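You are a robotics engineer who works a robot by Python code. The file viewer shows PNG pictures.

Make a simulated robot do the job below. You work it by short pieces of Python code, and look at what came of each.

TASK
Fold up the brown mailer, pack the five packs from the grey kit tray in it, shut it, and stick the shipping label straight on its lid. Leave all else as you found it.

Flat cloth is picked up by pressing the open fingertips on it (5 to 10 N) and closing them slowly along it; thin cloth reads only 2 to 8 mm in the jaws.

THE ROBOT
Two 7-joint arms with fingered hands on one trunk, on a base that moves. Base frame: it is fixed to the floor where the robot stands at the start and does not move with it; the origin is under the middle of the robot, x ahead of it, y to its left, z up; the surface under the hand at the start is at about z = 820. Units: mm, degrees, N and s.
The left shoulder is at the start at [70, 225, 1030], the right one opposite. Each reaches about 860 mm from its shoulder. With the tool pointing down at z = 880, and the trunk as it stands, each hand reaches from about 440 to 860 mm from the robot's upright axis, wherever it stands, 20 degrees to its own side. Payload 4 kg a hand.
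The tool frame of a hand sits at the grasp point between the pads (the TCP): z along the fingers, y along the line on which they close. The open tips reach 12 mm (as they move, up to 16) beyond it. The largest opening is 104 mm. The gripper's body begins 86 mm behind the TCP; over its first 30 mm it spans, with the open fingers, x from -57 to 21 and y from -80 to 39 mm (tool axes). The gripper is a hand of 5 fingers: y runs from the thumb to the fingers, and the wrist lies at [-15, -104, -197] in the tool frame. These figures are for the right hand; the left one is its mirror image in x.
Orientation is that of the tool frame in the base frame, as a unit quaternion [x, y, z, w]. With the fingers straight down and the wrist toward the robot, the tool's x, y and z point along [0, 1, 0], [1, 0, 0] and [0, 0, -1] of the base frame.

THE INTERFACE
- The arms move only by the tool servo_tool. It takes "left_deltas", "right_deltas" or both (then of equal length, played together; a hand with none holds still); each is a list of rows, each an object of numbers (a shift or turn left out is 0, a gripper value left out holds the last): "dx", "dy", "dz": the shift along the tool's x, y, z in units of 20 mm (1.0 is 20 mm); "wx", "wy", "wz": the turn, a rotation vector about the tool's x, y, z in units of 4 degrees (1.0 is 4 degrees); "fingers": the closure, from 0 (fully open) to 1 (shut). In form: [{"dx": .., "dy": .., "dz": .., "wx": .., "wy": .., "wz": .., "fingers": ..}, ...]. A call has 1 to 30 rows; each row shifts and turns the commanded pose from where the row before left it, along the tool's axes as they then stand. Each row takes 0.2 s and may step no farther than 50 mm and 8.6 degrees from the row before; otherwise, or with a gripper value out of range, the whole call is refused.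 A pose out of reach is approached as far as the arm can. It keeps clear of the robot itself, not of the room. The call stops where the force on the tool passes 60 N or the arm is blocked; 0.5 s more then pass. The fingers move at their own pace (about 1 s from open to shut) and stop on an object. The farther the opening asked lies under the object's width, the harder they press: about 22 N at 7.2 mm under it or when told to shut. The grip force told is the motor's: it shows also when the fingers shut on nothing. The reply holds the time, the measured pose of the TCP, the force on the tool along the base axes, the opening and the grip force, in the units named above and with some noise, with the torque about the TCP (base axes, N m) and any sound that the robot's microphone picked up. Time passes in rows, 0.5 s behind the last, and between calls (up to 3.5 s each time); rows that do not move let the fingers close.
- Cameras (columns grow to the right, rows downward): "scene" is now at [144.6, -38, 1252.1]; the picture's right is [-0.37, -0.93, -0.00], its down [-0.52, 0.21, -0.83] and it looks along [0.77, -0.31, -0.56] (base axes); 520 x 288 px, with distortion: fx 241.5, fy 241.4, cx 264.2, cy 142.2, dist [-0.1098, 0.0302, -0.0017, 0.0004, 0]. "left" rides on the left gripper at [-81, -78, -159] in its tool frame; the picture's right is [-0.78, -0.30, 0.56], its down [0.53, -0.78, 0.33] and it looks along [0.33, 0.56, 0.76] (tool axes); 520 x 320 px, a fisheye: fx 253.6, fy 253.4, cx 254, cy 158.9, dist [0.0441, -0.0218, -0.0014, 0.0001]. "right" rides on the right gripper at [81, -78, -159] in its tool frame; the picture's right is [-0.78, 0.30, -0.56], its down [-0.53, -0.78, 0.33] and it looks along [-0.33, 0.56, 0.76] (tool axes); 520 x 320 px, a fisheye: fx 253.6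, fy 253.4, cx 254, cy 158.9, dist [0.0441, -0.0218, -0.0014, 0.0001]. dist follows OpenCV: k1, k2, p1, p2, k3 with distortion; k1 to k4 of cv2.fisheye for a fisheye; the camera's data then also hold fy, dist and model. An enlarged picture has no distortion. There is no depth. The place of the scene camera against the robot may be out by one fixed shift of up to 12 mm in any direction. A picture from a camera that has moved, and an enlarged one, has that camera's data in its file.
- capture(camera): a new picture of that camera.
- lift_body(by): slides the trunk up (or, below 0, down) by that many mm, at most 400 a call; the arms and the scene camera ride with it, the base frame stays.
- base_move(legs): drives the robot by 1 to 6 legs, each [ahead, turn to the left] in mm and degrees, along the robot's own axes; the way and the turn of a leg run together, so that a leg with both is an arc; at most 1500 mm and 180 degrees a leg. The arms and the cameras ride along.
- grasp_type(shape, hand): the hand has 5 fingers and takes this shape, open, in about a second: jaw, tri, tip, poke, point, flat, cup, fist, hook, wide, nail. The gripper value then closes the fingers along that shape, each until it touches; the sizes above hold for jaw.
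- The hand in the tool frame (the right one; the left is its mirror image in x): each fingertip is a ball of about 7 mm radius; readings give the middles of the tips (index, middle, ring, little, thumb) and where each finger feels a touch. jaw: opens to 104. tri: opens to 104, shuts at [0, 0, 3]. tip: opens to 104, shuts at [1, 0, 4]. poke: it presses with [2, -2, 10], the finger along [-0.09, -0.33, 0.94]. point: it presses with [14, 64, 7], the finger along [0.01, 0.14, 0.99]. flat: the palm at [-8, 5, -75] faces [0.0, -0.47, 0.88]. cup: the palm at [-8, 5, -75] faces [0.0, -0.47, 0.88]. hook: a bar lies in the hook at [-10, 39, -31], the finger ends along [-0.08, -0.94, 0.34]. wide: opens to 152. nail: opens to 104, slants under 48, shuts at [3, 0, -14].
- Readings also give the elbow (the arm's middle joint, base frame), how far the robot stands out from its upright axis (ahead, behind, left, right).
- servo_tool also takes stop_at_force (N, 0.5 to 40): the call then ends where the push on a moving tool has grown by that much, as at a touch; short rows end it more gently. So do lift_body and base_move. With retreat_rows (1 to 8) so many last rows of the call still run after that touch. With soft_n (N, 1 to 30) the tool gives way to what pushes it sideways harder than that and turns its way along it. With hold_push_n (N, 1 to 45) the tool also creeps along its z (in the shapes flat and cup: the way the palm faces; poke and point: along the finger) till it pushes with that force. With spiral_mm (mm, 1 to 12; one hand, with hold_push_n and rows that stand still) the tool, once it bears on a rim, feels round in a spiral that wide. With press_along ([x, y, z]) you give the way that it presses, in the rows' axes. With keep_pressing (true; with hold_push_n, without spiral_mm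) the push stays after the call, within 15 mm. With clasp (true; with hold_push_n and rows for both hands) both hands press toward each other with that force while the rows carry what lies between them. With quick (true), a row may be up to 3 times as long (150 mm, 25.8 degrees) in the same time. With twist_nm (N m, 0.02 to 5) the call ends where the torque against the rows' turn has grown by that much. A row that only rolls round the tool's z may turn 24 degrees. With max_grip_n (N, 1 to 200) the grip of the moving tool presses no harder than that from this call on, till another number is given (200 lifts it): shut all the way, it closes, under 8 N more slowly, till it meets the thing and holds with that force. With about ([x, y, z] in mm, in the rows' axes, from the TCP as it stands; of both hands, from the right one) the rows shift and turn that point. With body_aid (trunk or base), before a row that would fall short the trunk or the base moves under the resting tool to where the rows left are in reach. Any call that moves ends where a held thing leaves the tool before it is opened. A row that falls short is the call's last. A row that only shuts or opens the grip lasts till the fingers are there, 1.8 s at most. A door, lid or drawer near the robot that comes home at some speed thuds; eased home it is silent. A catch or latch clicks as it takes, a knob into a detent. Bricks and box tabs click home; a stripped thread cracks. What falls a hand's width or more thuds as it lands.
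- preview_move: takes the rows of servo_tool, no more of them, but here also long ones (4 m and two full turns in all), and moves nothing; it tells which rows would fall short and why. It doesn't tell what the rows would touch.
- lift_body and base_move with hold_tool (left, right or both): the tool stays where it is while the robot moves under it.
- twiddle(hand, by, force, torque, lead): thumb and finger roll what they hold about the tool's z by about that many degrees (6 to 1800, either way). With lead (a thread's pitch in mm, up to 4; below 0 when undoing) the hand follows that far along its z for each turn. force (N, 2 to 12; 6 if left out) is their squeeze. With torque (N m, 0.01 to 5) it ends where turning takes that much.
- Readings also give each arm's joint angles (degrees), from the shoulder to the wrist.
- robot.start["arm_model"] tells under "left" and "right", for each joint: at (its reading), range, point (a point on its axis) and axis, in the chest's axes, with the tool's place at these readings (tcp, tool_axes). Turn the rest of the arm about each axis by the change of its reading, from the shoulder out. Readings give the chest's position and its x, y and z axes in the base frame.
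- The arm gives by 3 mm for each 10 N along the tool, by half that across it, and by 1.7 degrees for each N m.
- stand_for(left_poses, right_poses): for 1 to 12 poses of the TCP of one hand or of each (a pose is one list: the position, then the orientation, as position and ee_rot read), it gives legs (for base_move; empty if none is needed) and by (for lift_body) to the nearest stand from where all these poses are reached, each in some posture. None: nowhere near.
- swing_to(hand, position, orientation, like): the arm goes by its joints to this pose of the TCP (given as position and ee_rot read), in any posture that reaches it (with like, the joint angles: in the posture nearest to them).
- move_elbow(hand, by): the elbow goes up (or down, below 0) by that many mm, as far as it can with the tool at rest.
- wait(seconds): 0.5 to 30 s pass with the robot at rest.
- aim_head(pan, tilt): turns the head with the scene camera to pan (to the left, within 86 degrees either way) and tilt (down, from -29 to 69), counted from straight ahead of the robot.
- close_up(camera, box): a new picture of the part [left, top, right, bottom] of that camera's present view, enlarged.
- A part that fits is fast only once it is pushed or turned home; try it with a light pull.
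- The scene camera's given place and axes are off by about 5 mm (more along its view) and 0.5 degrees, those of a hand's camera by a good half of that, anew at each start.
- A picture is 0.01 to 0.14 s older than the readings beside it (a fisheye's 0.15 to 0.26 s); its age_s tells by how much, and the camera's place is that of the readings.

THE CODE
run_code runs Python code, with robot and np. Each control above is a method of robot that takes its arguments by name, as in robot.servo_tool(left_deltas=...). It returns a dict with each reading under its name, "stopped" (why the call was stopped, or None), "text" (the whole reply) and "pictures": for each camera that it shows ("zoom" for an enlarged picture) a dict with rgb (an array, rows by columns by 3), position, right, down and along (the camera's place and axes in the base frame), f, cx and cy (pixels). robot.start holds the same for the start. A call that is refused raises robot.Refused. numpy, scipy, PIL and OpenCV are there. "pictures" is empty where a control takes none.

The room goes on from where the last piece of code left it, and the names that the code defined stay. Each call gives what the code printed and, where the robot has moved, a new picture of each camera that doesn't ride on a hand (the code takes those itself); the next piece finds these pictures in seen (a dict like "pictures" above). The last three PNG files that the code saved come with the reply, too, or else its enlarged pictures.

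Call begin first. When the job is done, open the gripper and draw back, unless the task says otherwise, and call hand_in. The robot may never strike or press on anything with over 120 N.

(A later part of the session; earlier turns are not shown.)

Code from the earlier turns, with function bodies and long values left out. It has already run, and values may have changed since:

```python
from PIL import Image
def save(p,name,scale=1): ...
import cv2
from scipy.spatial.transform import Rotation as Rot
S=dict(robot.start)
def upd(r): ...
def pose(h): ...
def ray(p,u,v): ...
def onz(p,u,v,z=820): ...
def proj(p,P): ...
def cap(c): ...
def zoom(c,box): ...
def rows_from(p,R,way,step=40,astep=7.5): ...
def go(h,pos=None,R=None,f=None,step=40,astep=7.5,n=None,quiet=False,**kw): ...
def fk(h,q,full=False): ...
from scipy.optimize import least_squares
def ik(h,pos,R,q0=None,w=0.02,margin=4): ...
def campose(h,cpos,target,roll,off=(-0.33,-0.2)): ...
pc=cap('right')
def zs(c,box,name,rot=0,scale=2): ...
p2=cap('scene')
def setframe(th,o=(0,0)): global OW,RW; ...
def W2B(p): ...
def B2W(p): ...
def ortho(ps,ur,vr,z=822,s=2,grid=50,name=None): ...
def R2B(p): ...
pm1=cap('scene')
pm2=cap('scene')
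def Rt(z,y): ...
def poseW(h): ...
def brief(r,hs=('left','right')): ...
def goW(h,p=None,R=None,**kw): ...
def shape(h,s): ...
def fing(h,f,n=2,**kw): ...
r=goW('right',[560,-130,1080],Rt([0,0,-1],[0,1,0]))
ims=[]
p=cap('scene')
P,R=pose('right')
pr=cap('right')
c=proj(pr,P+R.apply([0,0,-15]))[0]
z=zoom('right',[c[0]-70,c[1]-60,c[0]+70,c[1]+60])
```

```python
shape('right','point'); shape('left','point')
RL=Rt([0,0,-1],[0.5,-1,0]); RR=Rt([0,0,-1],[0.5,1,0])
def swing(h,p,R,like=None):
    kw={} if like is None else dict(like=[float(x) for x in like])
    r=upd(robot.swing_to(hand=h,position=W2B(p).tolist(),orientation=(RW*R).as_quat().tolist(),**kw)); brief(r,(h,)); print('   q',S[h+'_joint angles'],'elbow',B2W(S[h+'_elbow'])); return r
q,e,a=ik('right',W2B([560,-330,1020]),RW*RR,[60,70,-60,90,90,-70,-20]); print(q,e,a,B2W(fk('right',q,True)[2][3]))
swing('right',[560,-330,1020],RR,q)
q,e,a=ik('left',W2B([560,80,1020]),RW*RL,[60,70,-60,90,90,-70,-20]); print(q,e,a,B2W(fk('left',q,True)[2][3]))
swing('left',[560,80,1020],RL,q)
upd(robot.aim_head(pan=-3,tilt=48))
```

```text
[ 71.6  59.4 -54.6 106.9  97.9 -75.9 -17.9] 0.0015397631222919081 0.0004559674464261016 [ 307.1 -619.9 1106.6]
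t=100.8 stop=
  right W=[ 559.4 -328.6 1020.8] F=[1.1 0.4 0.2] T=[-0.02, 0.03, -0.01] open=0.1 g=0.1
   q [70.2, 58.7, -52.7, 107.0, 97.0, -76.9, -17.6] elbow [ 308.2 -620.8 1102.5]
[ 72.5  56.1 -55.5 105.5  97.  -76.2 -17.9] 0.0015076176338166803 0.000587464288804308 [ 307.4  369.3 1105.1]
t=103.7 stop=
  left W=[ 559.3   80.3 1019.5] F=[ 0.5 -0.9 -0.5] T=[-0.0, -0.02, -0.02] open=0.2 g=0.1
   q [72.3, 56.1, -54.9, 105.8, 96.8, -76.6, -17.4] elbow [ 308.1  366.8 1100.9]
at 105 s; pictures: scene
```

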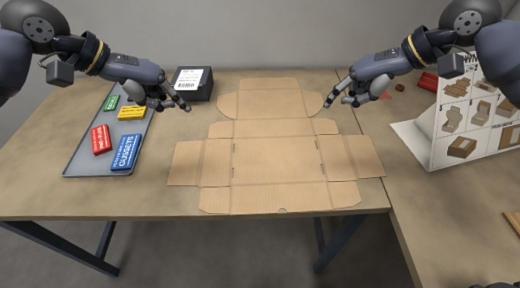

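```python
def go2(L=None,Rr=None,step=40,astep=7.5,quiet=False,n=None,**kw):
    """L, Rr: lists of waypoints (pW,RW,fingers) of equal length; segments are synchronised"""
    st={h:pose(h) for h in('left','right')}; way={'left':L,'right':Rr}; hs=[h for h in way if way[h] is not None]
    rows={h:[] for h in hs}
    for i in range(len(way[hs[0]])):
        tg={}; m=n or 1
        for h in hs:
            w=way[h][i]; p=st[h][0] if w[0] is None else W2B(w[0]); R=st[h][1] if w[1] is None else RW*w[1]
            tg[h]=(p,R,w[2] if len(w)>2 else None); m=max(m,len(rows_from(*st[h],[tg[h]],step,astep)))
        for h in hs:
            rows[h]+=rows_from(*st[h],[tg[h]+(m,)],step,astep); st[h]=tg[h][:2]
    N=len(rows[hs[0]])
    for i in range(0,N,30):
        r=upd(robot.servo_tool(**{h+'_deltas':rows[h][i:i+30] for h in hs},**kw))
        if r['stopped']: break
    if not quiet: brief(r,hs)
    return r
def tipB(h,i=0):
    P,R=pose(h); return P+R.apply(S[h+'_fingertips'][i])
def tipW(h,i=0): return B2W(tipB(h,i))
cal=[]; crops=[]
for pl,prr in [([540,20,1000],[540,-300,1000]),([480,40,870],[480,-370,870]),([720,-20,880],[720,-330,880]),([600,-50,930],[600,-260,930])]:
    go2([(pl,RL)],[(prr,RR)],quiet=True); upd(robot.wait(seconds=0.5)); p=cap('scene')
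    for h in('left','right'):
        c=proj(p,tipB(h))[0]; z=zoom('scene',[c[0]-43,c[1]-24,c[0]+43,c[1]+24]); T=tipB(h); q=proj(z,T)[0]
        x0,y0=int(q[0])-50,int(q[1])-60; im=z['rgb'][y0:y0+100,x0:x0+100].copy()
        cal.append((z,T,x0,y0)); im=cv2.resize(im,None,fx=3,fy=3,interpolation=cv2.INTER_CUBIC); crops.append(im)
        print(h,B2W(T),round(z['f']*7/((T-z['position'])@z['along'])*3,1))
save(np.vstack([np.hstack(crops[:4]),np.hstack(crops[4:])]),'a.png')
```

```text
left [553.2 -37.9 998. ] 59.9
right [ 555.5 -238.7 1000.9] 59.5
left [494.3 -19.3 863.7] 52.1
right [ 495.7 -308.7  866.7] 51.3
left [736.9 -76.1 880.8] 42.3
right [ 739.1 -263.6  881.2] 41.7
left [ 613.6 -110.9  925.7] 50.7
right [ 613.6 -200.7  931.5] 50.8
at 113 s; pictures: scene, a.png
```

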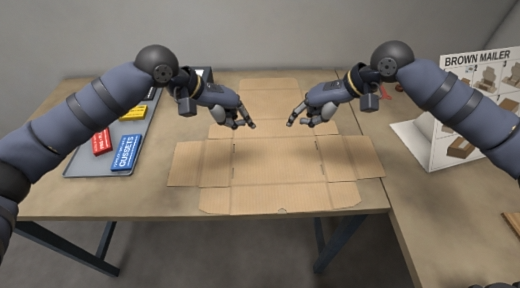

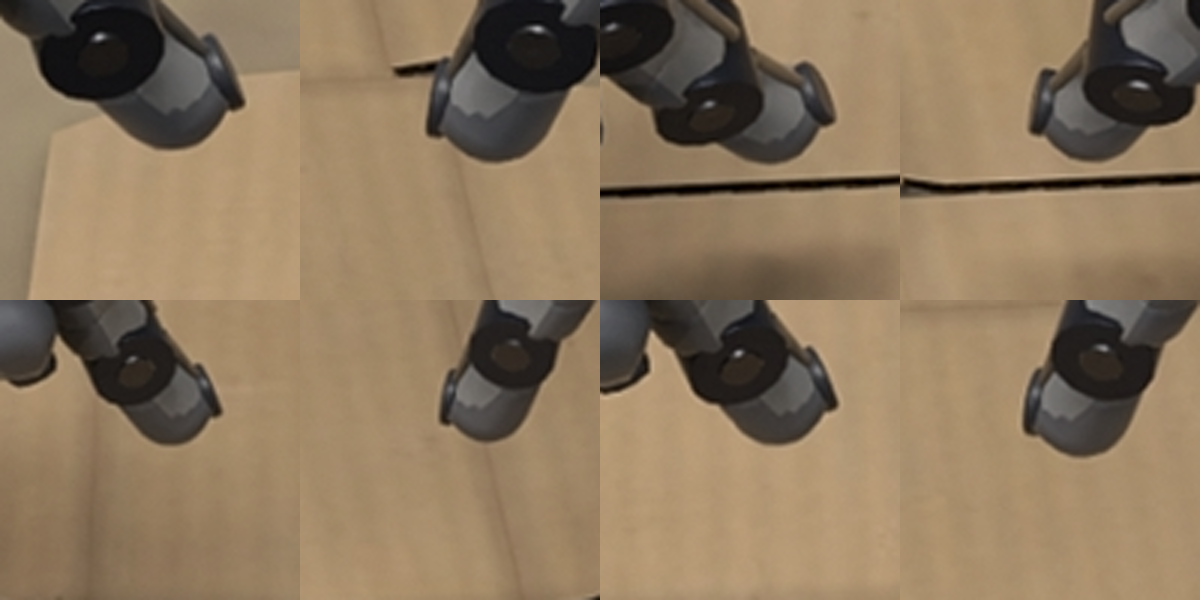

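```python
obs=[(170,92),(196,104),(172,109),(191,108),(170,103),(188,101),(177,95),(182,107)]
def corr(p,x):
    p=dict(p); A=np.stack([p['right'],p['down'],p['along']],1); A2=A@Rot.from_rotvec(np.radians(x[3:])).as_matrix()
    p['position']=np.array(p['position'])+A@x[:3]; p['right'],p['down'],p['along']=A2.T; return p
def res(x):
    e=[]
    for (z,T,x0,y0),o in zip(cal,obs):
        e+=list((proj(corr(z,x),T)[0]-[x0+o[0]/3-0.33,y0+o[1]/3-0.33])/2.0)
    return np.r_[e,x[:3]/8,x[3:]/0.5]
s=least_squares(res,np.zeros(6)); XS=s.x; print(np.round(XS,2).tolist(),res(XS)[:16]*2)
_cap,_zoom=cap,zoom
def cap(c):
    p=_cap(c); return corr(p,XS) if c=='scene' else p
def zoom(c,box):
    p=_zoom(c,box); return corr(p,XS) if c=='scene' else p
go2([([520,150,1050],RL)],[([520,-400,1080],RR)],quiet=True)
def zoomW(P,half=70,c='scene',p=None):
    p=p or cap(c); q=proj(p,W2B(P))[0]; H,Wd=p['rgb'].shape[:2]; hh=half*H/Wd if c=='scene' else half
    x=np.clip(q[0],half,Wd-half); y=np.clip(q[1],hh,H-hh)
    return zoom(c,[x-half,y-hh,x+half,y+hh])
p=cap('scene'); tiles=[p]+[zoomW(P,70,p=p) for P in ([880,-180,820],[720,-40,820],[720,-320,820],[530,-30,820],[530,-330,820])]
ortho(tiles,(400,1060),(-520,180),name='a.png');
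```

```text
[-2.38, 3.48, 6.05, -0.71, -0.12, -0.11] [ 0.2  1.  -0.1 -2.3 -0.3 -0.  -0.8  1.5  1.1 -0.3 -1.4  1.1  0.4  1.4  0.7 -1.9]
at 116 s; pictures: scene, a.png
```

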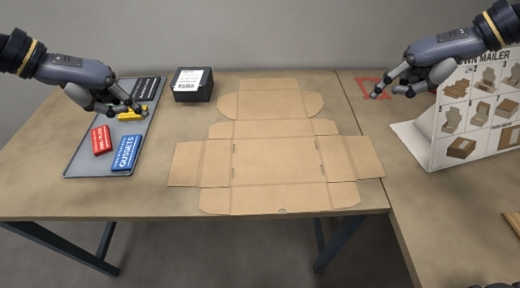

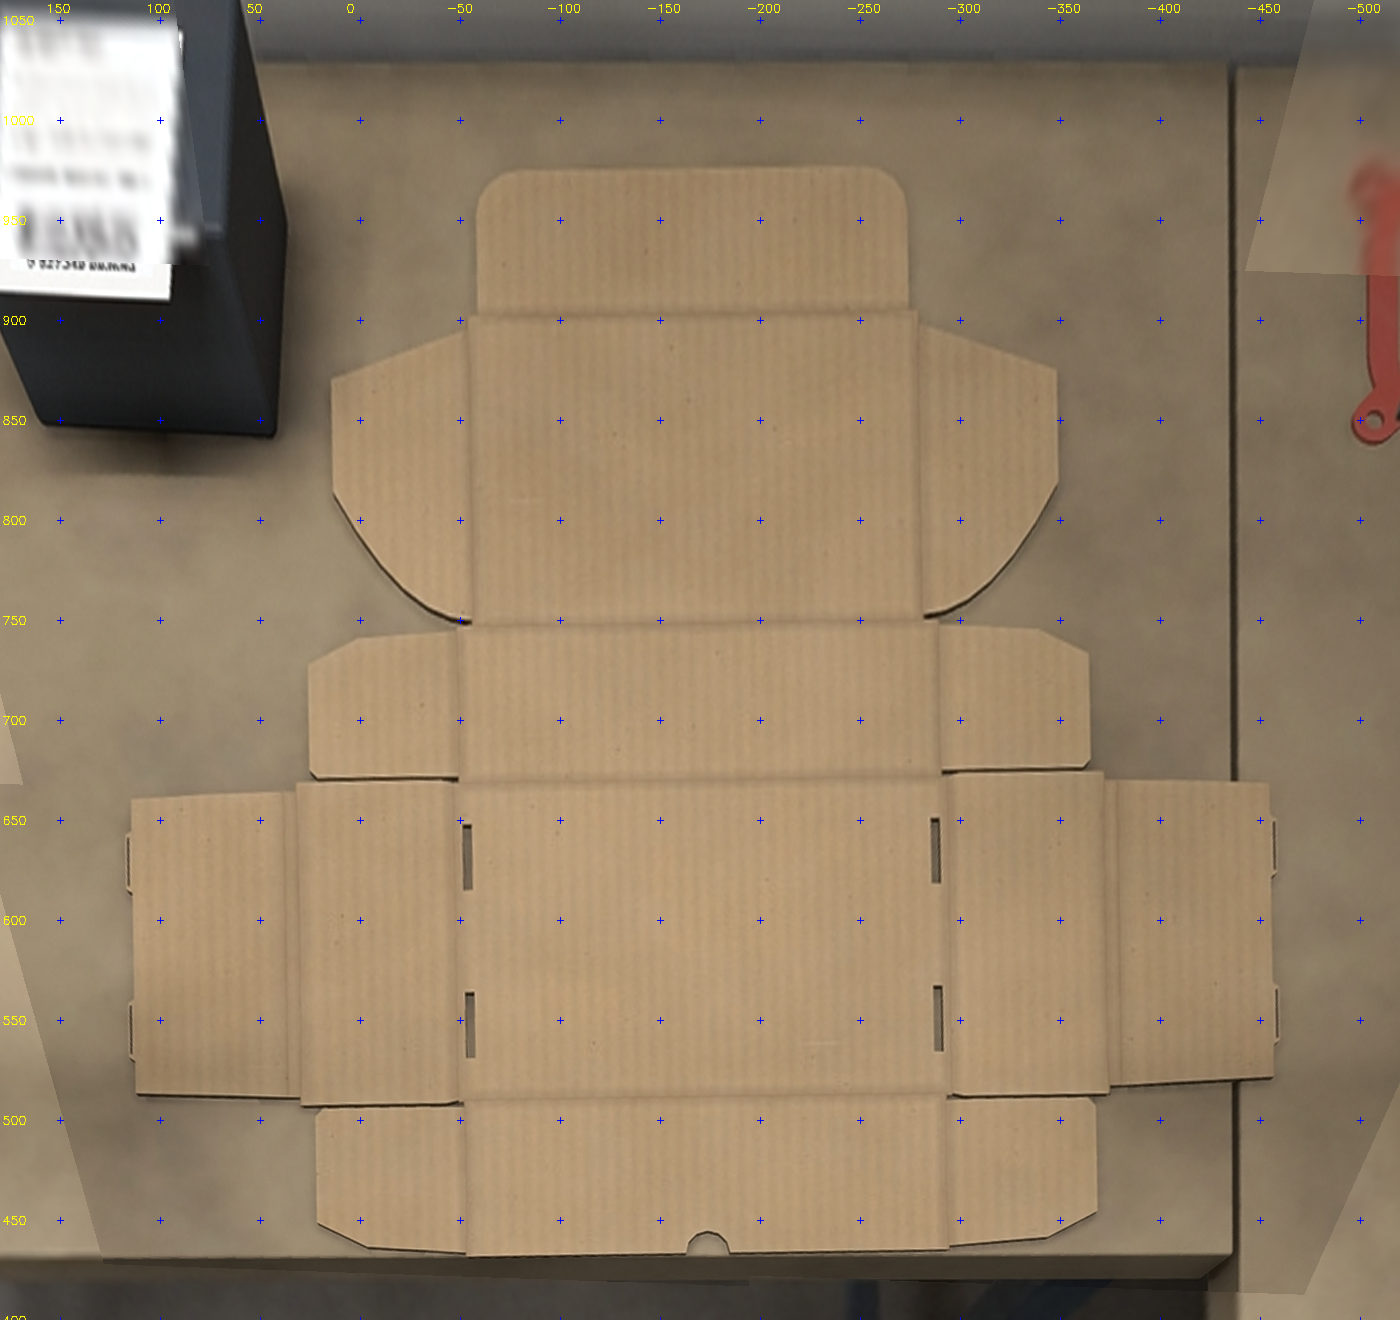

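```python
import re
def touches(h,r):
    for l in r['text'].split('\n'):
        if l.startswith(h+'_touch'): return l
def rotW(ax,deg): return Rot.from_rotvec(np.array(ax,float)*np.radians(deg))
shape('left','nail'); fing('left',0.56); print(S['left_opening'],S['left_fingertips'])
RLn=Rt([0,0,-1],[0,-1,0])
goW('left',[470,110,900],RLn); print(S['left_joint angles'],B2W(S['left_elbow']))
goW('left',[470,110,830],RLn,quiet=True)
r=goW('left',[470,110,805],RLn,step=2,stop_at_force=3); print(S['left_fingertips'],tipW('left',0),tipW('left',4))
r=upd(robot.servo_tool(left_deltas=[{}]*5,hold_push_n=4)); brief(r,('left',)); print(S['left_fingertips'],tipW('left',0),tipW('left',4))
zl=zoomW([470,110,830],43); save(zl,'a.png',2)
```

```text
44.2 [[-0.6, 29.6, -14.0], [8.7, -4.1, -47.3], [25.2, -6.2, -54.9], [36.7, -8.1, -60.5], [-1.1, -31.5, -13.9]]
t=119.8 stop=
  left W=[470.6 108.  900.7] F=[ 0.9 -0.1 -0.2] T=[-0.01, -0.01, 0.0] open=44.2 g=0.0
[52.9, 66.7, -55.8, 113.2, 106.2, -71.1, -53.2] [ 237.   398.7 1079.6]
t=123.9 stop=stopped in row 11 (left hand): the force on the tool changed by as much as was asked; the commanded pose now l
  left W=[469.3 110.2 814.2] F=[-0.2  0.  -0.1] T=[-0.02, 0.03, -0.01] open=44.2 g=0.0
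  | left_touch: [-, -, -, -, [1.6, -25.5, -6.0]]
[[-0.6, 29.6, -14.0], [8.7, -4.1, -47.3], [25.2, -6.2, -54.9], [36.7, -8.1, -60.5], [-0.9, -30.8, -15.0]] [468.6  80.7 828.3] [468.5 141.1 829.1]
t=125.1 stop=
  left W=[469.  110.  813.9] F=[-1.4  0.3  4.7] T=[0.01, -0.02, -0.02] open=45.7 g=0.1
  | left_touch: [[-4.6, 25.5, -5.8], -, -, -, [2.5, -24.8, -6.2]]
[[-0.6, 29.6, -14.0], [8.7, -4.1, -47.3], [25.2, -6.2, -54.9], [36.7, -8.1, -60.5], [-0.9, -30.8, -15.0]] [468.5  80.4 827.8] [467.9 140.8 829. ]
at 125 s; pictures: scene, a.png
```

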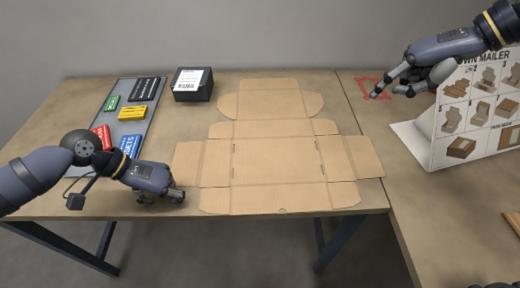

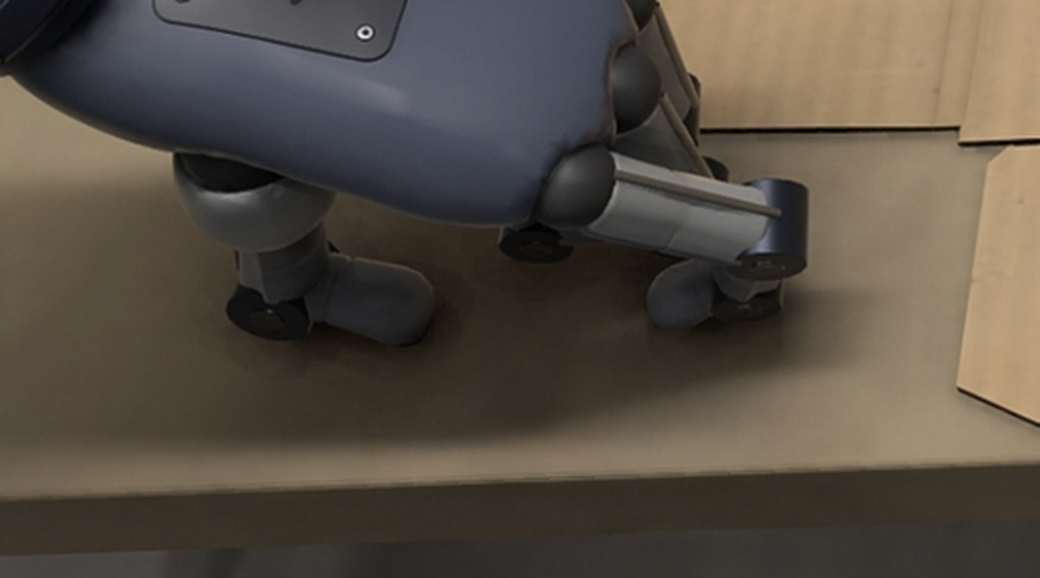

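```python
def at(P,R,pt): return np.array(P,float)-R.apply(pt)
def mir(h,pt): 
    pt=np.array(pt,float).copy()
    if h=='left': pt[0]*=-1
    return pt
POKE=[2,0,3]
def hold(h,P,R,N=8,z=822.5):
    pt=mir(h,POKE)
    goW(h,at([P[0],P[1],z+7+40],R,pt),R,quiet=True)
    goW(h,at([P[0],P[1],z+7+4],R,pt),R,quiet=True)
    r=upd(robot.servo_tool(**{h+'_deltas':[{}]*6},hold_push_n=N,keep_pressing=True)); brief(r,(h,)); return r
goW('left',[470,110,850],quiet=True)
shape('right','poke'); RRp=Rt([0,0,-1],[0,1,0])
goW('right',[480,-150,950],RRp)
hold('right',[480,-140],RRp)
TN=[-1,-24.5,-6]  # thumb nail (right hand coords)
R=rotW([1,0,0],-6)*RLn
goW('left',at([478,34,840],R,mir('left',TN)),R,quiet=True)
goW('left',at([478,34,823],R,mir('left',TN)),R,quiet=True)
r=upd(robot.servo_tool(left_deltas=[{}]*6,hold_push_n=2.5)); brief(r)
zl=zoomW([478,0,830],43); save(zl,'a.png',2)
```

```text
t=130.3 stop=
  right W=[ 480.1 -152.5  947.7] F=[-0.1  0.1  0.7] T=[0.03, 0.04, -0.06] open=0.1 g=0.1
t=133.1 stop=
  right W=[ 480.5 -139.5  833.4] F=[-1.1  1.1  8.2] T=[0.06, 0.04, 0.0] open=0.1 g=0.1
  | right_touch: [[4.9, 4.2, 11.0], -, -, -, -]
t=137.6 stop=
  left W=[475.2   8.8 816.4] F=[-1.   0.9  3. ] T=[0.11, -0.02, 0.03] open=45.8 g=0.1
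  right W=[ 480.9 -139.5  833.4] F=[-1.  -0.8 10.6] T=[0.03, 0.06, 0.03] open=0.1 g=0.0
  | left_touch: [-, -, -, -, [1.7, -33.5, -7.3]]
  | right_touch: [[4.3, 4.3, 11.2], -, -, -, -]
at 138 s; pictures: scene, a.png
```

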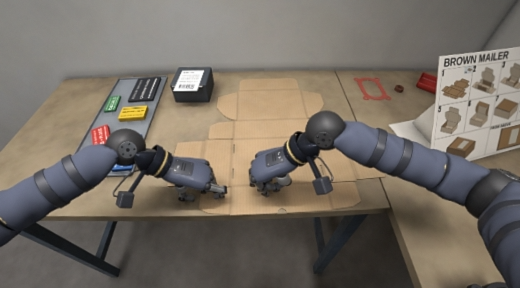

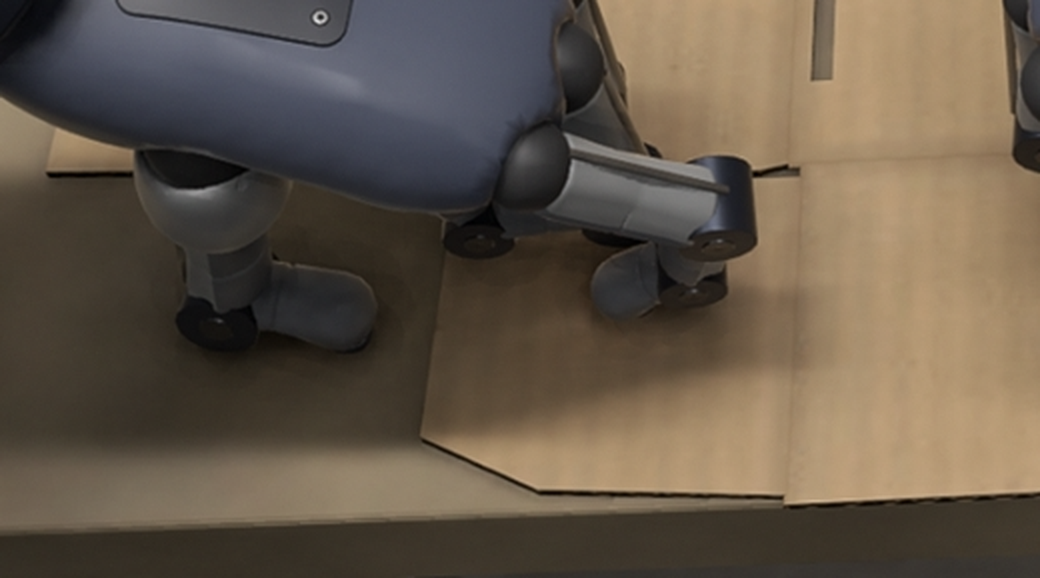

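```python
R=rotW([1,0,0],-2.5)*RLn
goW('left',at([478,30,822],R,mir('left',TN)),R,quiet=True)
r=upd(robot.servo_tool(left_deltas=[{}]*6,hold_push_n=2)); brief(r,('left',))
for i in range(5):
    r=upd(robot.servo_tool(left_deltas=[{'dy':0.05}]*3+[{}]*2,hold_push_n=2)); brief(r,('left',))
    if abs(RW.inv().apply(r['left_wrist_force'])[1])>6: break
print(tipW('left',4))
zl=zoomW([478,0,830],43); save(zl,'a.png',2)
```

```text
t=140.0 stop=
  left W=[476.5   4.  815.2] F=[1.2 0.7 2.9] T=[-0.1, 0.03, -0.01] open=45.4 g=0.0
  | left_touch: [[-4.7, 26.4, -6.9], -, -, -, -]
  | right_touch: [[5.5, 4.5, 10.6], -, -, -, -]
t=141.5 stop=
  left W=[476.3   2.6 815.1] F=[-1.3  0.2  3.1] T=[-0.1, 0.01, -0.01] open=45.6 g=0.0
  | left_touch: [[-5.4, 26.8, -5.2], -, -, -, -]
  | right_touch: [[4.7, 4.5, 11.2], -, -, -, -]
t=143.0 stop=
  left W=[476.7  -1.7 817.5] F=[0.9 0.3 1.1] T=[-0.05, 0.04, 0.0] open=46.9 g=0.1
  | left_touch: [[-3.1, 27.9, -6.4], -, -, -, -]
  | right_touch: [[5.8, -2.3, 9.0], -, -, -, -]
t=144.5 stop=
  left W=[477.4  -4.2 815.2] F=[-0.5  1.3  0.1] T=[-0.04, 0.01, 0.05] open=46.8 g=0.1
  | left_touch: [[-4.7, 27.2, -5.7], -, -, -, [1.5, -26.1, -7.5]]
  | right_touch: [[5.7, -1.4, 9.0], -, -, -, -]
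t=146.0 stop=
  left W=[478.   -4.9 816.2] F=[0.8 4.9 2.1] T=[-0.02, 0.02, 0.01] open=46.5 g=0.0
  | left_touch: [[-4.2, 27.8, -5.8], -, -, -, [2.4, -26.2, -8.0]]
  | right_touch: [[5.7, -0.2, 9.7], -, -, -, -]
t=147.2 stop=
  left W=[477.1  -6.8 815.2] F=[0.7 9.2 0.8] T=[-0.08, 0.02, 0.01] open=45.4 g=0.0
  | left_touch: [[-5.3, 26.9, -6.0], -, -, -, [2.0, -25.8, -7.4]]
  | right_touch: [[5.3, 5.8, 11.5], -, -, -, -]
[476.8  25.4 829.7]
at 147 s; pictures: scene, a.png
```

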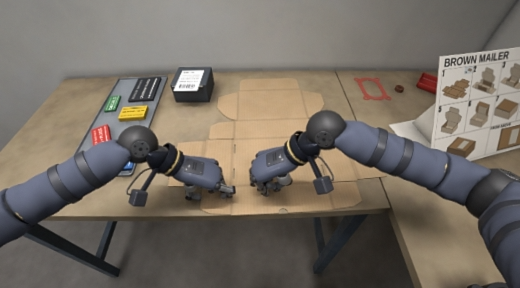

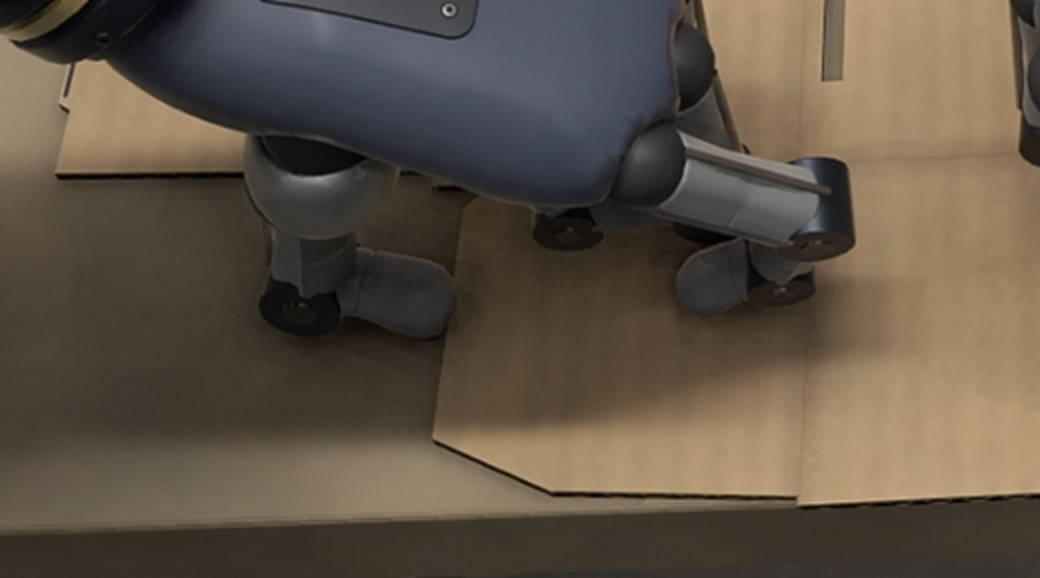

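```python
def moveW(h,ds,**kw):
    """relative world shifts (list of rows), from the commanded pose"""
    P,R=poseW(h); rows=[]
    for d in ds:
        t=R.inv().apply(d)/20; rows.append(dict(dx=float(t[0]),dy=float(t[1]),dz=float(t[2])))
    r=upd(robot.servo_tool(**{h+'_deltas':rows},**kw)); return r
r=moveW('left',[[0,0,3],[0,0,3],[0,-0.3,3],[0,-0.5,3],[0,-0.7,3],[0,0,0],[0,0,0]]); brief(r)
zl=zoomW([478,0,830],43); save(zl,'a.png',2)
```

```text
t=149.1 stop=
  left W=[478.  -11.9 831.1] F=[ 0.3 -0.1  0.6] T=[-0.01, -0.03, 0.02] open=44.5 g=0.1
  right W=[ 482.3 -139.2  834.4] F=[0.2 2.3 7.9] T=[0.09, 0.05, -0.02] open=0.1 g=0.2
  | right_touch: [[5.8, 4.5, 11.4], -, -, -, -]
at 149 s; pictures: scene, a.png
```

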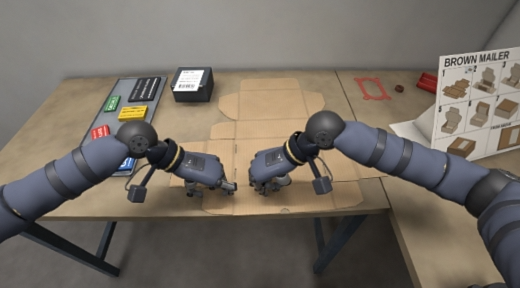

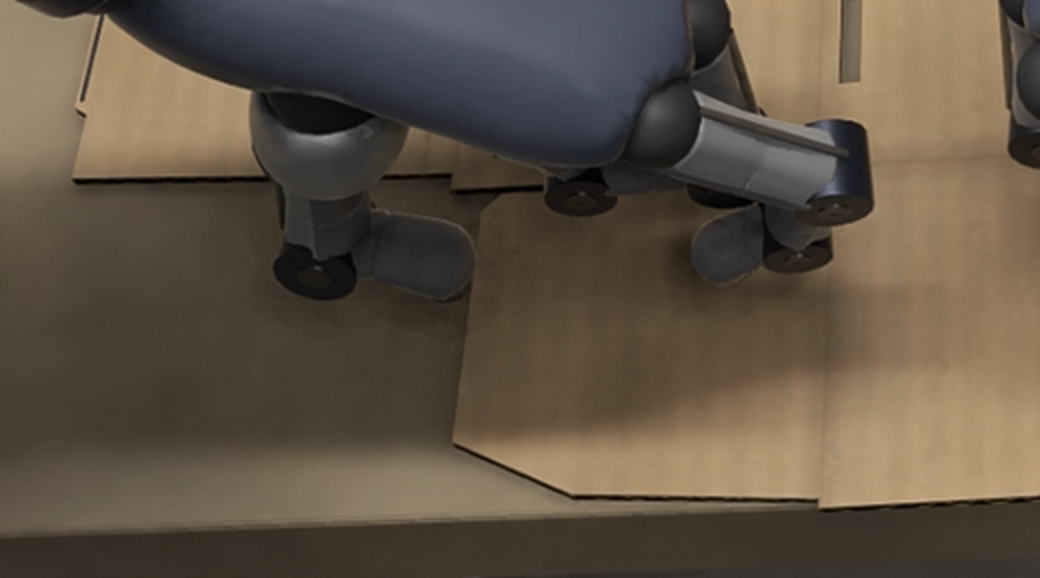

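```python
go2([([478,0,900],None)],[([482,-200,900],None)],quiet=True)
shape('left','poke')
RLp=Rt([0,0,-1],[0.3,-1,0]); RRp=Rt([0,0,-1],[0.3,1,0])
pl,prr=np.array([600,-80,829.5]),np.array([603,-270,829.5])
def pk(h,P,R): return at(P,R,mir(h,POKE))
go2([(pk('left',pl+[0,0,50],RLp),RLp),(pk('left',pl+[0,0,5],RLp),RLp)],[(pk('right',prr+[0,0,50],RRp),RRp),(pk('right',prr+[0,0,5],RRp),RRp)])
r=upd(robot.servo_tool(left_deltas=[{}]*6,right_deltas=[{}]*6,hold_push_n=4)); brief(r)
def move2W(dl,dr,**kw):
    rows={}
    for h,ds in (('left',dl),('right',dr)):
        P,R=poseW(h); rows[h+'_deltas']=[dict(zip(('dx','dy','dz'),map(float,R.inv().apply(d)/20))) for d in ds]
    return upd(robot.servo_tool(**rows,**kw))
d=[[-5,0,0]]*10
r=move2W(d,d,hold_push_n=4); brief(r)
def mapblank(name='a.png',pts=([800,-130,820],[660,0,820],[660,-280,820],[480,0,820],[480,-280,820]),ur=(340,1000),vr=(-480,220),z=822,s=1.5):
    p=cap('scene'); tiles=[p]+[zoomW(P,70,p=p) for P in pts]
    return ortho(tiles,ur,vr,z=z,name=name,s=s)
mapblank();
```

```text
t=153.8 stop=
  left W=[601.  -82.7 838. ] F=[-0.1  0.5  0.5] T=[-0.04, -0.0, 0.01] open=0.0 g=0.1
  right W=[ 605.5 -271.1  837.3] F=[ 0.1 -0.2  0.1] T=[0.03, -0.0, 0.02] open=0.1 g=0.0
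t=155.5 stop=
  left W=[601.2 -80.8 833.2] F=[0.4 0.6 5.4] T=[-0.02, 0.03, -0.01] open=0.0 g=0.1
  right W=[ 604.9 -272.5  833. ] F=[0.  0.6 3.8] T=[-0.0, 0.01, -0.02] open=0.1 g=0.0
  | left_touch: [[-5.5, 2.9, 11.2], -, -, -, -]
  | right_touch: [[4.6, 1.5, 10.3], -, -, -, -]
t=158.0 stop=
  left W=[552.6 -79.1 832.9] F=[ 1.1 -0.2  3.6] T=[-0.0, 0.01, 0.0] open=0.0 g=0.1
  right W=[ 556.5 -271.7  833.8] F=[1.8 0.8 2.8] T=[0.03, -0.01, 0.0] open=0.1 g=0.1
  | left_touch: [[-5.0, 1.6, 10.1], -, -, -, -]
  | right_touch: [[4.7, 3.0, 10.6], -, -, -, -]
at 158 s; pictures: scene, a.png
```

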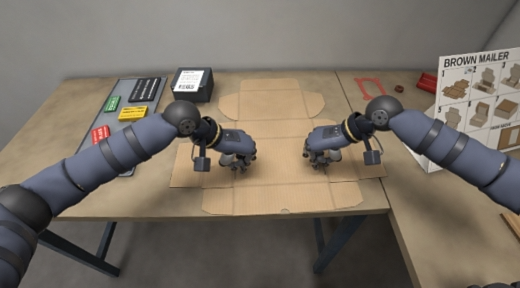

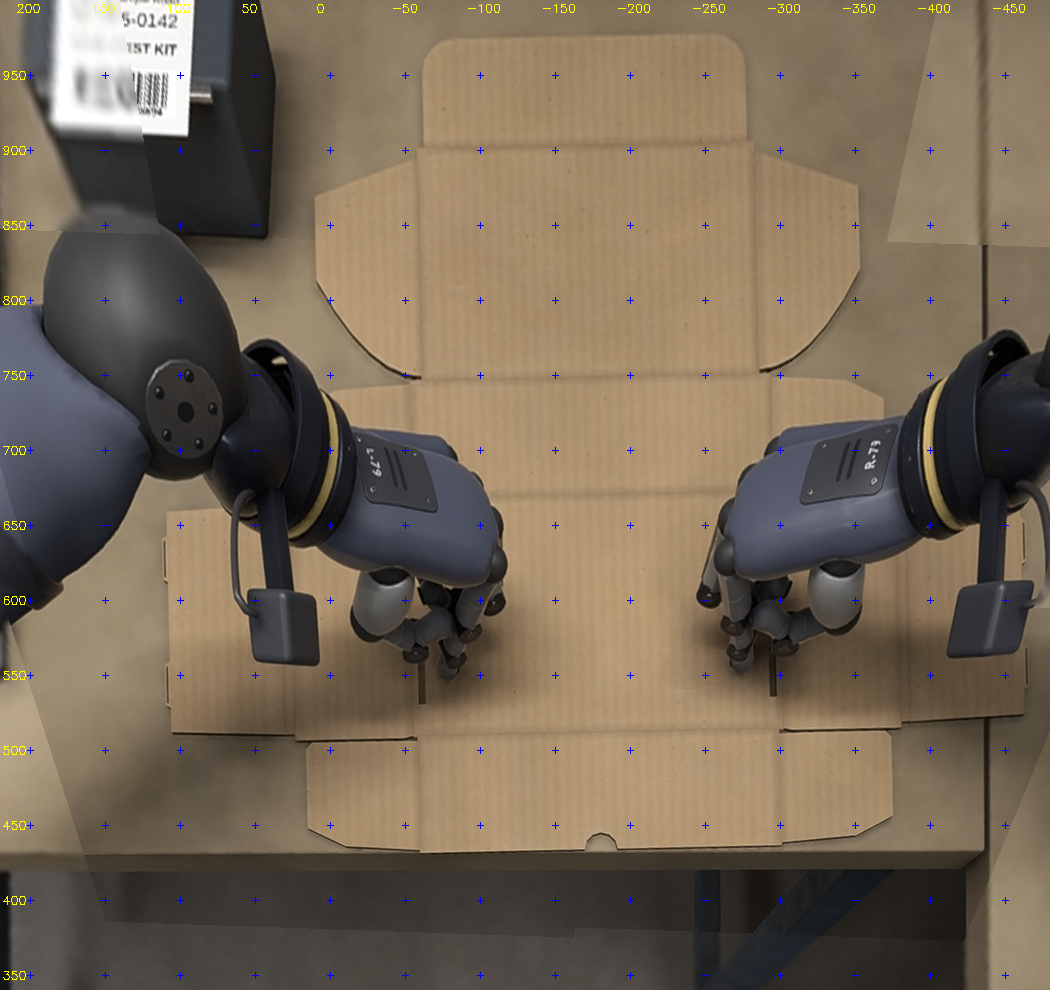

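```python
PT=[14.3,62,0.8]
def pp(h,P,R): return at(P,R,mir(h,PT))
go2([([560,0,900],None)],[([560,-350,900],None)],quiet=True)
shape('left','point'); shape('right','point')
pl,prr=np.array([600,-85,830]),np.array([603,-270,830])
go2([(pp('left',pl+[0,0,50],RLp),RLp),(pp('left',pl+[0,0,5],RLp),RLp)],[(pp('right',prr+[0,0,50],RRp),RRp),(pp('right',prr+[0,0,5],RRp),RRp)])
r=upd(robot.servo_tool(left_deltas=[{}]*6,right_deltas=[{}]*6,hold_push_n=4)); brief(r); print(S['left_fingertips'][0],tipW('left'),tipW('right'))
d=[[-5,0,0]]*10
r=move2W(d,d,hold_push_n=4); brief(r)
mapblank();
```

```text
t=163.7 stop=
  left W=[596.1 -19.9 833.8] F=[ 0.3 -0.1  0.1] T=[-0.02, -0.02, 0.0] open=0.0 g=0.1
  right W=[ 599.6 -332.9  836.1] F=[-0.   0.1 -0.1] T=[-0.02, 0.0, 0.0] open=0.1 g=0.0
t=165.4 stop=
  left W=[597.9 -21.1 828.7] F=[ 0.3 -0.5  2.5] T=[-0.15, -0.04, 0.01] open=96.0 g=0.1
  right W=[ 598.8 -331.8  827.3] F=[0.1 0.3 2. ] T=[0.13, -0.05, 0.03] open=96.0 g=0.1
  | left_touch: [[-13.7, 63.2, 4.9], -, -, -, -]
  | right_touch: [[14.2, 63.3, 5.5], -, -, -, -]
[-13.2, 63.2, 0.4] [603.8 -85.4 828.3] [ 603.1 -267.1  828.8]
t=167.7 stop=
  left W=[549.2 -20.7 827.1] F=[2.3 0.1 4.6] T=[-0.35, -0.06, 0.18] open=96.0 g=0.1
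  right W=[ 551.2 -331.3  828. ] F=[1.7 0.5 3.6] T=[0.25, -0.01, -0.13] open=96.0 g=0.1
  | left_touch: [[-16.4, 65.0, 5.5], -, -, -, -]
  | right_touch: [[15.2, 64.6, 5.1], -, -, -, -]
at 168 s; pictures: scene, a.png
```

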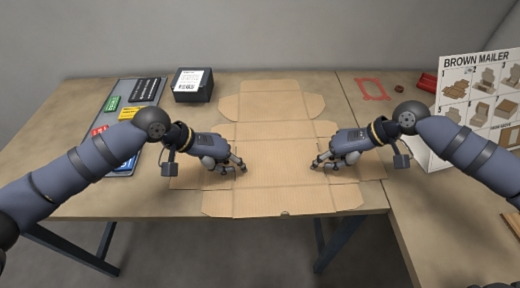

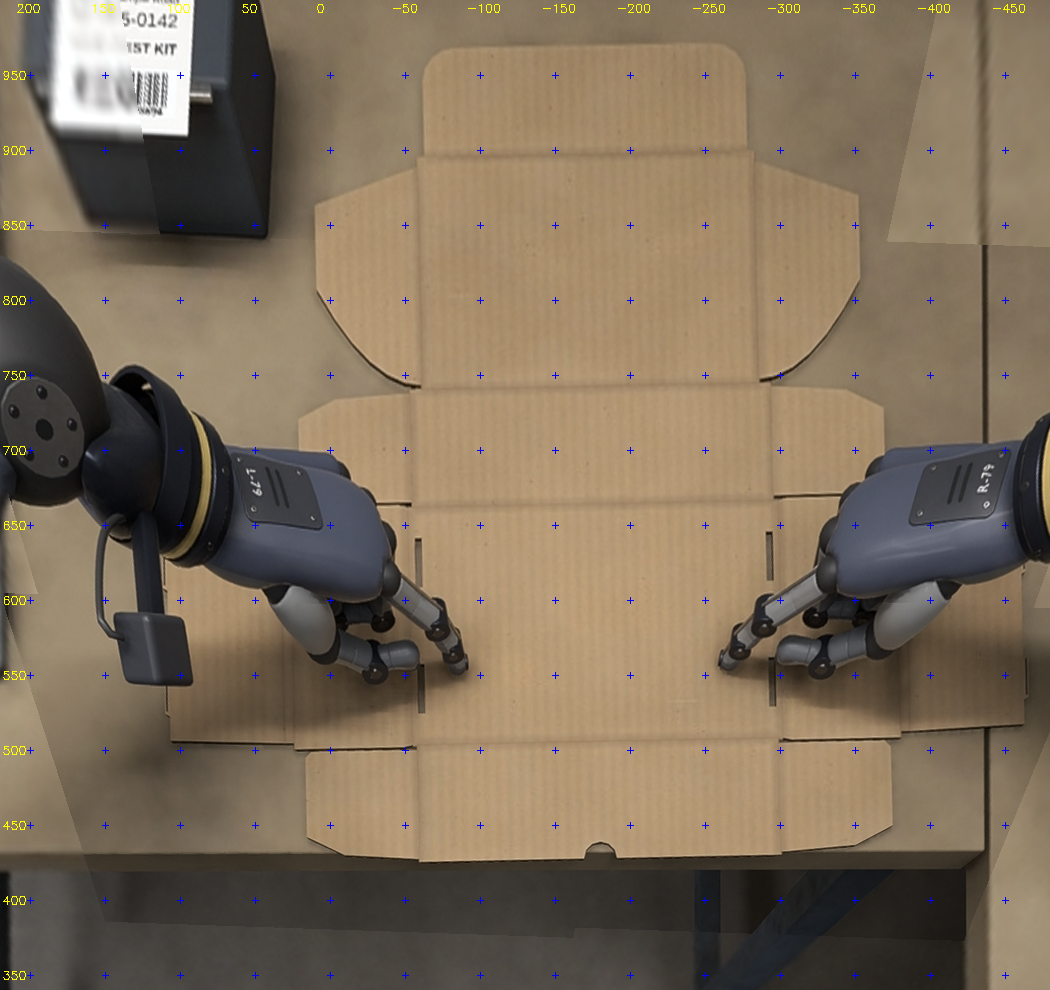

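```python
go2([([540,60,960],None)],[([520,-300,960],None)],quiet=True)
def tri(*obs):
    A=np.zeros((3,3)); b=np.zeros(3)
    for p,u,v in obs:
        o,d=ray(p,u,v); M=np.eye(3)-np.outer(d,d); A+=M; b+=M@o
    return np.linalg.solve(A,b)
p=cap('scene'); save(p,'a.png',2)
print('topleft',B2W(tri((corr(p2,XS),462,31),(p,440,55),(pc,347,75))))
print('foot',B2W(onz(p,431,171)),B2W(onz(p,391,123)))
print('topright',B2W(tri((pc,188,230),(corr(pm2,XS),109,191))))
```

```text
topleft [ 680.5 -552.5 1082. ]
foot [ 534.6 -595.5  820. ] [ 724.4 -551.3  820. ]
topright [ 767.8 -968.6 1083. ]
at 170 s; pictures: scene, a.png
```

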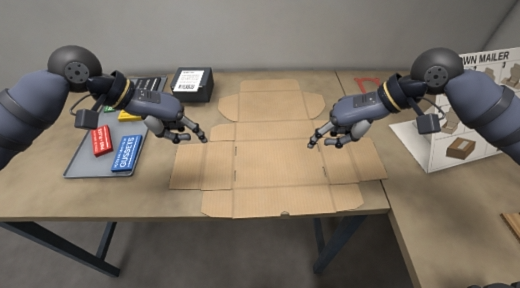

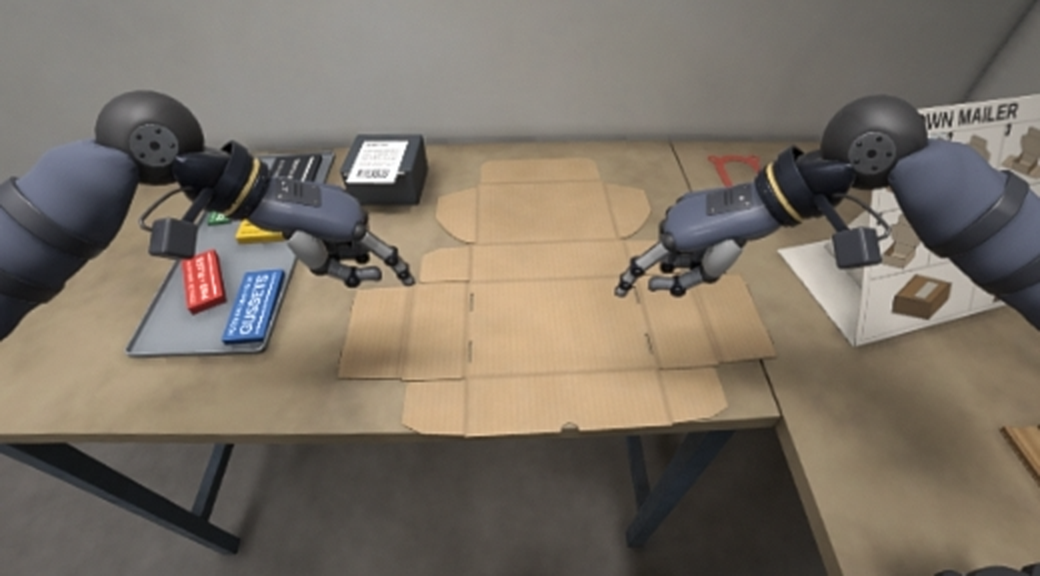

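```python
shape('left','poke'); shape('right','poke')
RLf=Rt([0,0,-1],[1,-0.25,0]); RRf=Rt([0,0,-1],[1,0.25,0])
pl,prr=np.array([676,62,828.]),np.array([682,-412,828.])
for h,P,R in(('left',pl,RLf),('right',prr,RRf)):
    q,e,a=ik(h,W2B(pk(h,P,R)),RW*R); pts=fk(h,q,True)[2]; print(h,q,e,a,B2W(pts[3]),B2W(pts[5]))
go2([(pk('left',pl+[-30,0,110],RLf),RLf)],[(pk('right',prr+[-30,30,110],RRf),RRf)]); print(B2W(S['left_elbow']),B2W(S['right_elbow']))
go2([(pk('left',pl+[0,0,30],RLf),RLf),(pk('left',pl+[0,0,5],RLf),RLf)],[(pk('right',prr+[0,0,30],RRf),RRf),(pk('right',prr+[0,0,5],RRf),RRf)])
r=upd(robot.servo_tool(left_deltas=[{}]*6,right_deltas=[{}]*6,hold_push_n=2)); brief(r); print(tipW('left'),tipW('right'))
d=[[-4,0,0]]*15
r=move2W(d,d,hold_push_n=2); brief(r)
mapblank();
```

```text
left [ 49.5  36.6 -52.5  90.8  41.5 -66.2  28.2] 0.005531769066684906 0.006110230667291754 [332.5 288.6 988.3] [ 578.9  103.8 1028.2]
right [ 48.7  50.  -51.3  87.9  54.  -57.8  17.9] 0.004439230560607078 0.005053650260666997 [ 305.2 -588.8 1018.5] [ 584.9 -453.7 1028.2]
t=175.2 stop=
  left W=[644.2  63.3 941. ] F=[ 0.3 -0.   0.9] T=[-0.01, 0.01, 0.0] open=0.0 g=0.2
  right W=[ 650.  -382.7  942.4] F=[0.3 0.1 0.7] T=[-0.02, -0.03, 0.0] open=0.0 g=0.0
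[ 345.8  325.8 1057.3] [ 314.9 -607.2 1070.5]
t=176.4 stop=
  left W=[677.6  66.  836.1] F=[-0.2 -0.5 -0.1] T=[-0.05, -0.01, -0.01] open=0.0 g=0.1
  right W=[ 683.6 -413.1  835.8] F=[ 0.  -0.1  0.6] T=[-0.03, 0.03, 0.0] open=0.0 g=0.0
t=177.9 stop=
  left W=[676.5  65.5 830.4] F=[-0.2  0.7 -0.5] T=[0.03, -0.03, 0.0] open=0.0 g=0.1
  right W=[ 682.5 -415.9  831.3] F=[ 1.3  0.4 -0.3] T=[0.02, -0.0, 0.0] open=0.0 g=0.0
[675.6  64.2 827.8] [ 682.  -413.5  827.9]
t=181.4 stop=
  left W=[616.6  65.9 832.8] F=[-0.8  0.1  0.6] T=[-0.01, -0.01, 0.0] open=0.0 g=0.1
  right W=[ 622.8 -416.   832.2] F=[ 0.8 -0.7 -0.9] T=[0.01, -0.03, 0.0] open=0.0 g=0.0
  | left_touch: [[-4.2, 0.1, 8.5], -, -, -, -]
at 181 s; pictures: scene, a.png
```

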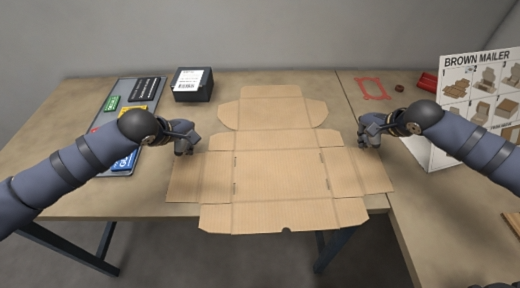

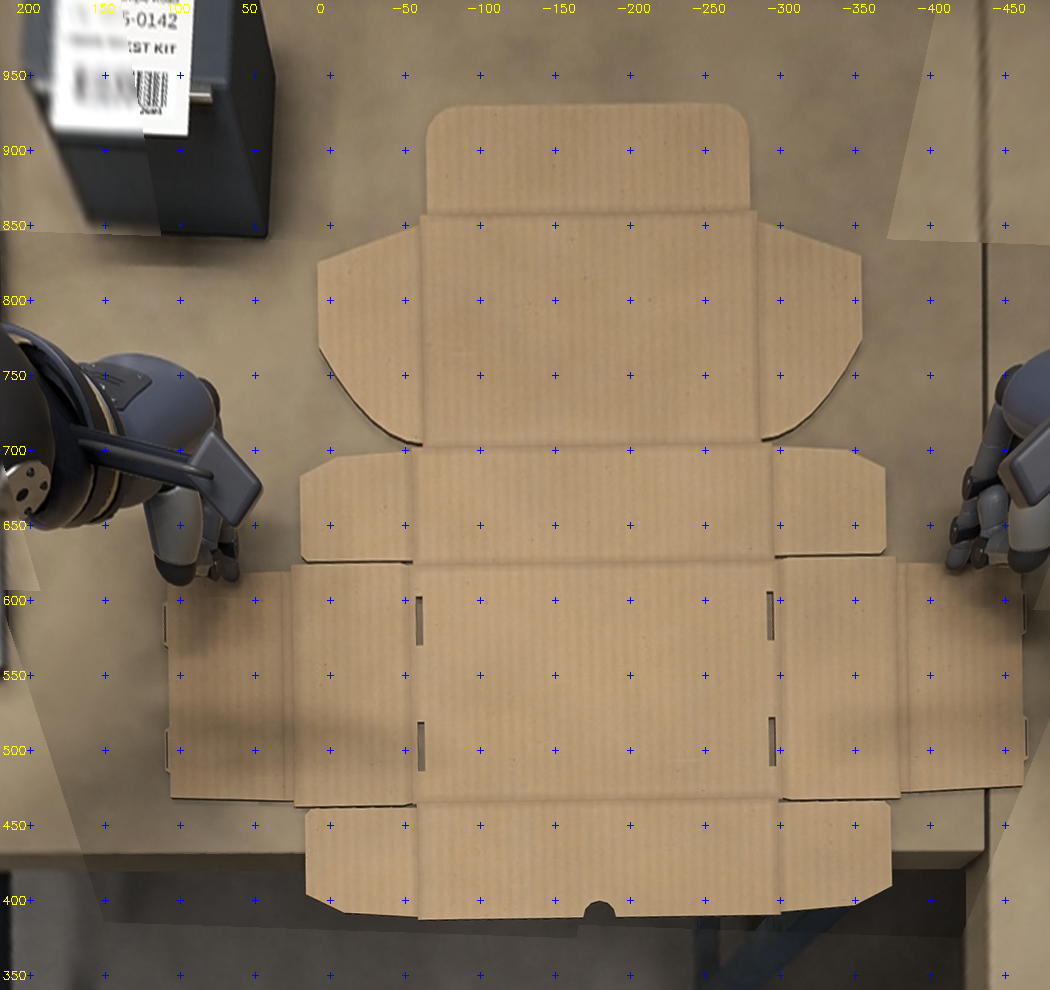

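```python
go2([([600,66,900],None),([560,120,1000],RL)],[([600,-400,900],None),([540,-340,1000],RR)],quiet=True)
r=upd(robot.base_move(legs=[[-80,0]])); print(S['robot x, y, heading'],B2W([*S['robot x, y, heading'][:2],0]),r['stopped'])
upd(robot.aim_head(pan=-4,tilt=45))
BX=dict(u=546,v=-178.5,yaw=0.9,F=0,B=0,FL=0,FR=0,BL=0,BR=0,L=0,L1=0,L2=0,R=0,R1=0,R2=0,lid=0,tuck=0,WL=0,WR=0,z=822)
def T(R=None,t=(0,0,0)):
    M=np.eye(4); M[:3,3]=t
    if R is not None: M[:3,:3]=R.as_matrix()
    return M
def hinge(t,yaw,ang): # child frame: x outward from the crease, z = inner face normal
    return T(None,t)@T(Rot.from_euler('z',yaw,degrees=True))@T(Rot.from_euler('y',-ang,degrees=True))
def frames(b=None):
    b=b or BX; f={}
    f['base']=T(Rot.from_euler('z',b['yaw'],degrees=True),(b['u'],b['v'],b['z']))
    f['F']=f['base']@hinge((-80.5,0,0),180,b['F']); f['B']=f['base']@hinge((80.5,0,0),0,b['B'])
    f['FL']=f['F']@hinge((0,-120.5,0),-90,b['FL']); f['FR']=f['F']@hinge((0,120.5,0),90,b['FR'])
    f['BL']=f['B']@hinge((0,120.5,0),90,b['BL']); f['BR']=f['B']@hinge((0,-120.5,0),-90,b['BR'])
    for s,sg in(('L',1),('R',-1)):
        f[s]=f['base']@hinge((0,sg*123.5,0),sg*90,b[s]); f[s+'1']=f[s]@hinge((79,0,0),0,b[s+'1']); f[s+'2']=f[s+'1']@hinge((6.5,0,0),0,b[s+'2'])
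    f['lid']=f['B']@hinge((77.5,0,0),0,b['lid']); f['tuck']=f['lid']@hinge((155,0,0),0,b['tuck'])
    f['WL']=f['lid']@hinge((0,112,0),90,b['WL']); f['WR']=f['lid']@hinge((0,-112,0),-90,b['WR'])
    return f
ear=[(0,2),(72,2),(75,5),(75,60),(50,72),(0,76)]; wing=[(0,1),(20,7),(45,29),(69,65),(69,122),(0,147)]
neg=lambda P:[(x,-y) for x,y in P]
rect=lambda l,w,w2=None:[(0,-w),(l,-(w2 or w)),(l,w2 or w),(0,w)]
POLY=dict(base=[(-80.5,-123.5),(80.5,-123.5),(80.5,123.5),(-80.5,123.5)],F=rect(78,120.5),B=rect(77.5,120.5),FL=ear,FR=neg(ear),BL=neg(ear),BR=ear,
 L=rect(79,81),R=rect(79,81),L1=rect(6.5,77),R1=rect(6.5,77),L2=rect(76,77,74),R2=rect(76,77,74),lid=rect(155,112),tuck=[(0,-107.5),(55,-107.5),(68,-102),(73,-88),(73,88),(68,102),(55,107.5),(0,107.5)],WL=neg(wing),WR=wing)
def PW(name,x,y,z=0,b=None): return (frames(b)[name]@[x,y,z,1])[:3]
def overlay(p,scale=2,b=None,only=None,col=(0,255,0)):
    im=cv2.resize(p['rgb'],None,fx=scale,fy=scale,interpolation=cv2.INTER_CUBIC); f=frames(b)
    for k,P in POLY.items():
        if only and k not in only: continue
        P=np.array(P+[P[0]],float); Q=np.vstack([np.linspace(P[i],P[i+1],5) for i in range(len(P)-1)])
        X=(f[k]@np.c_[Q,np.zeros(len(Q)),np.ones(len(Q))].T).T[:,:3]
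        uv=(proj(p,W2B(X))+0.5)*scale-0.5
        cv2.polylines(im,[np.round(uv*8).astype(np.int32)],False,col,1,cv2.LINE_AA,3)
    return im
def look(P=None,half=120,name='a.png',ov=True,only=None):
    z=zoomW(P if P is not None else [BX['u']+30,BX['v'],860],half)
    Image.fromarray(overlay(z,2,only=only if ov else ['none'])).save(name); return z
z=look([620,-178,820],140)
```

```text
[-64.8, -110.6, -17.2] [ -27.5 -125.2    0. ] None
at 186 s; pictures: scene, a.png
```

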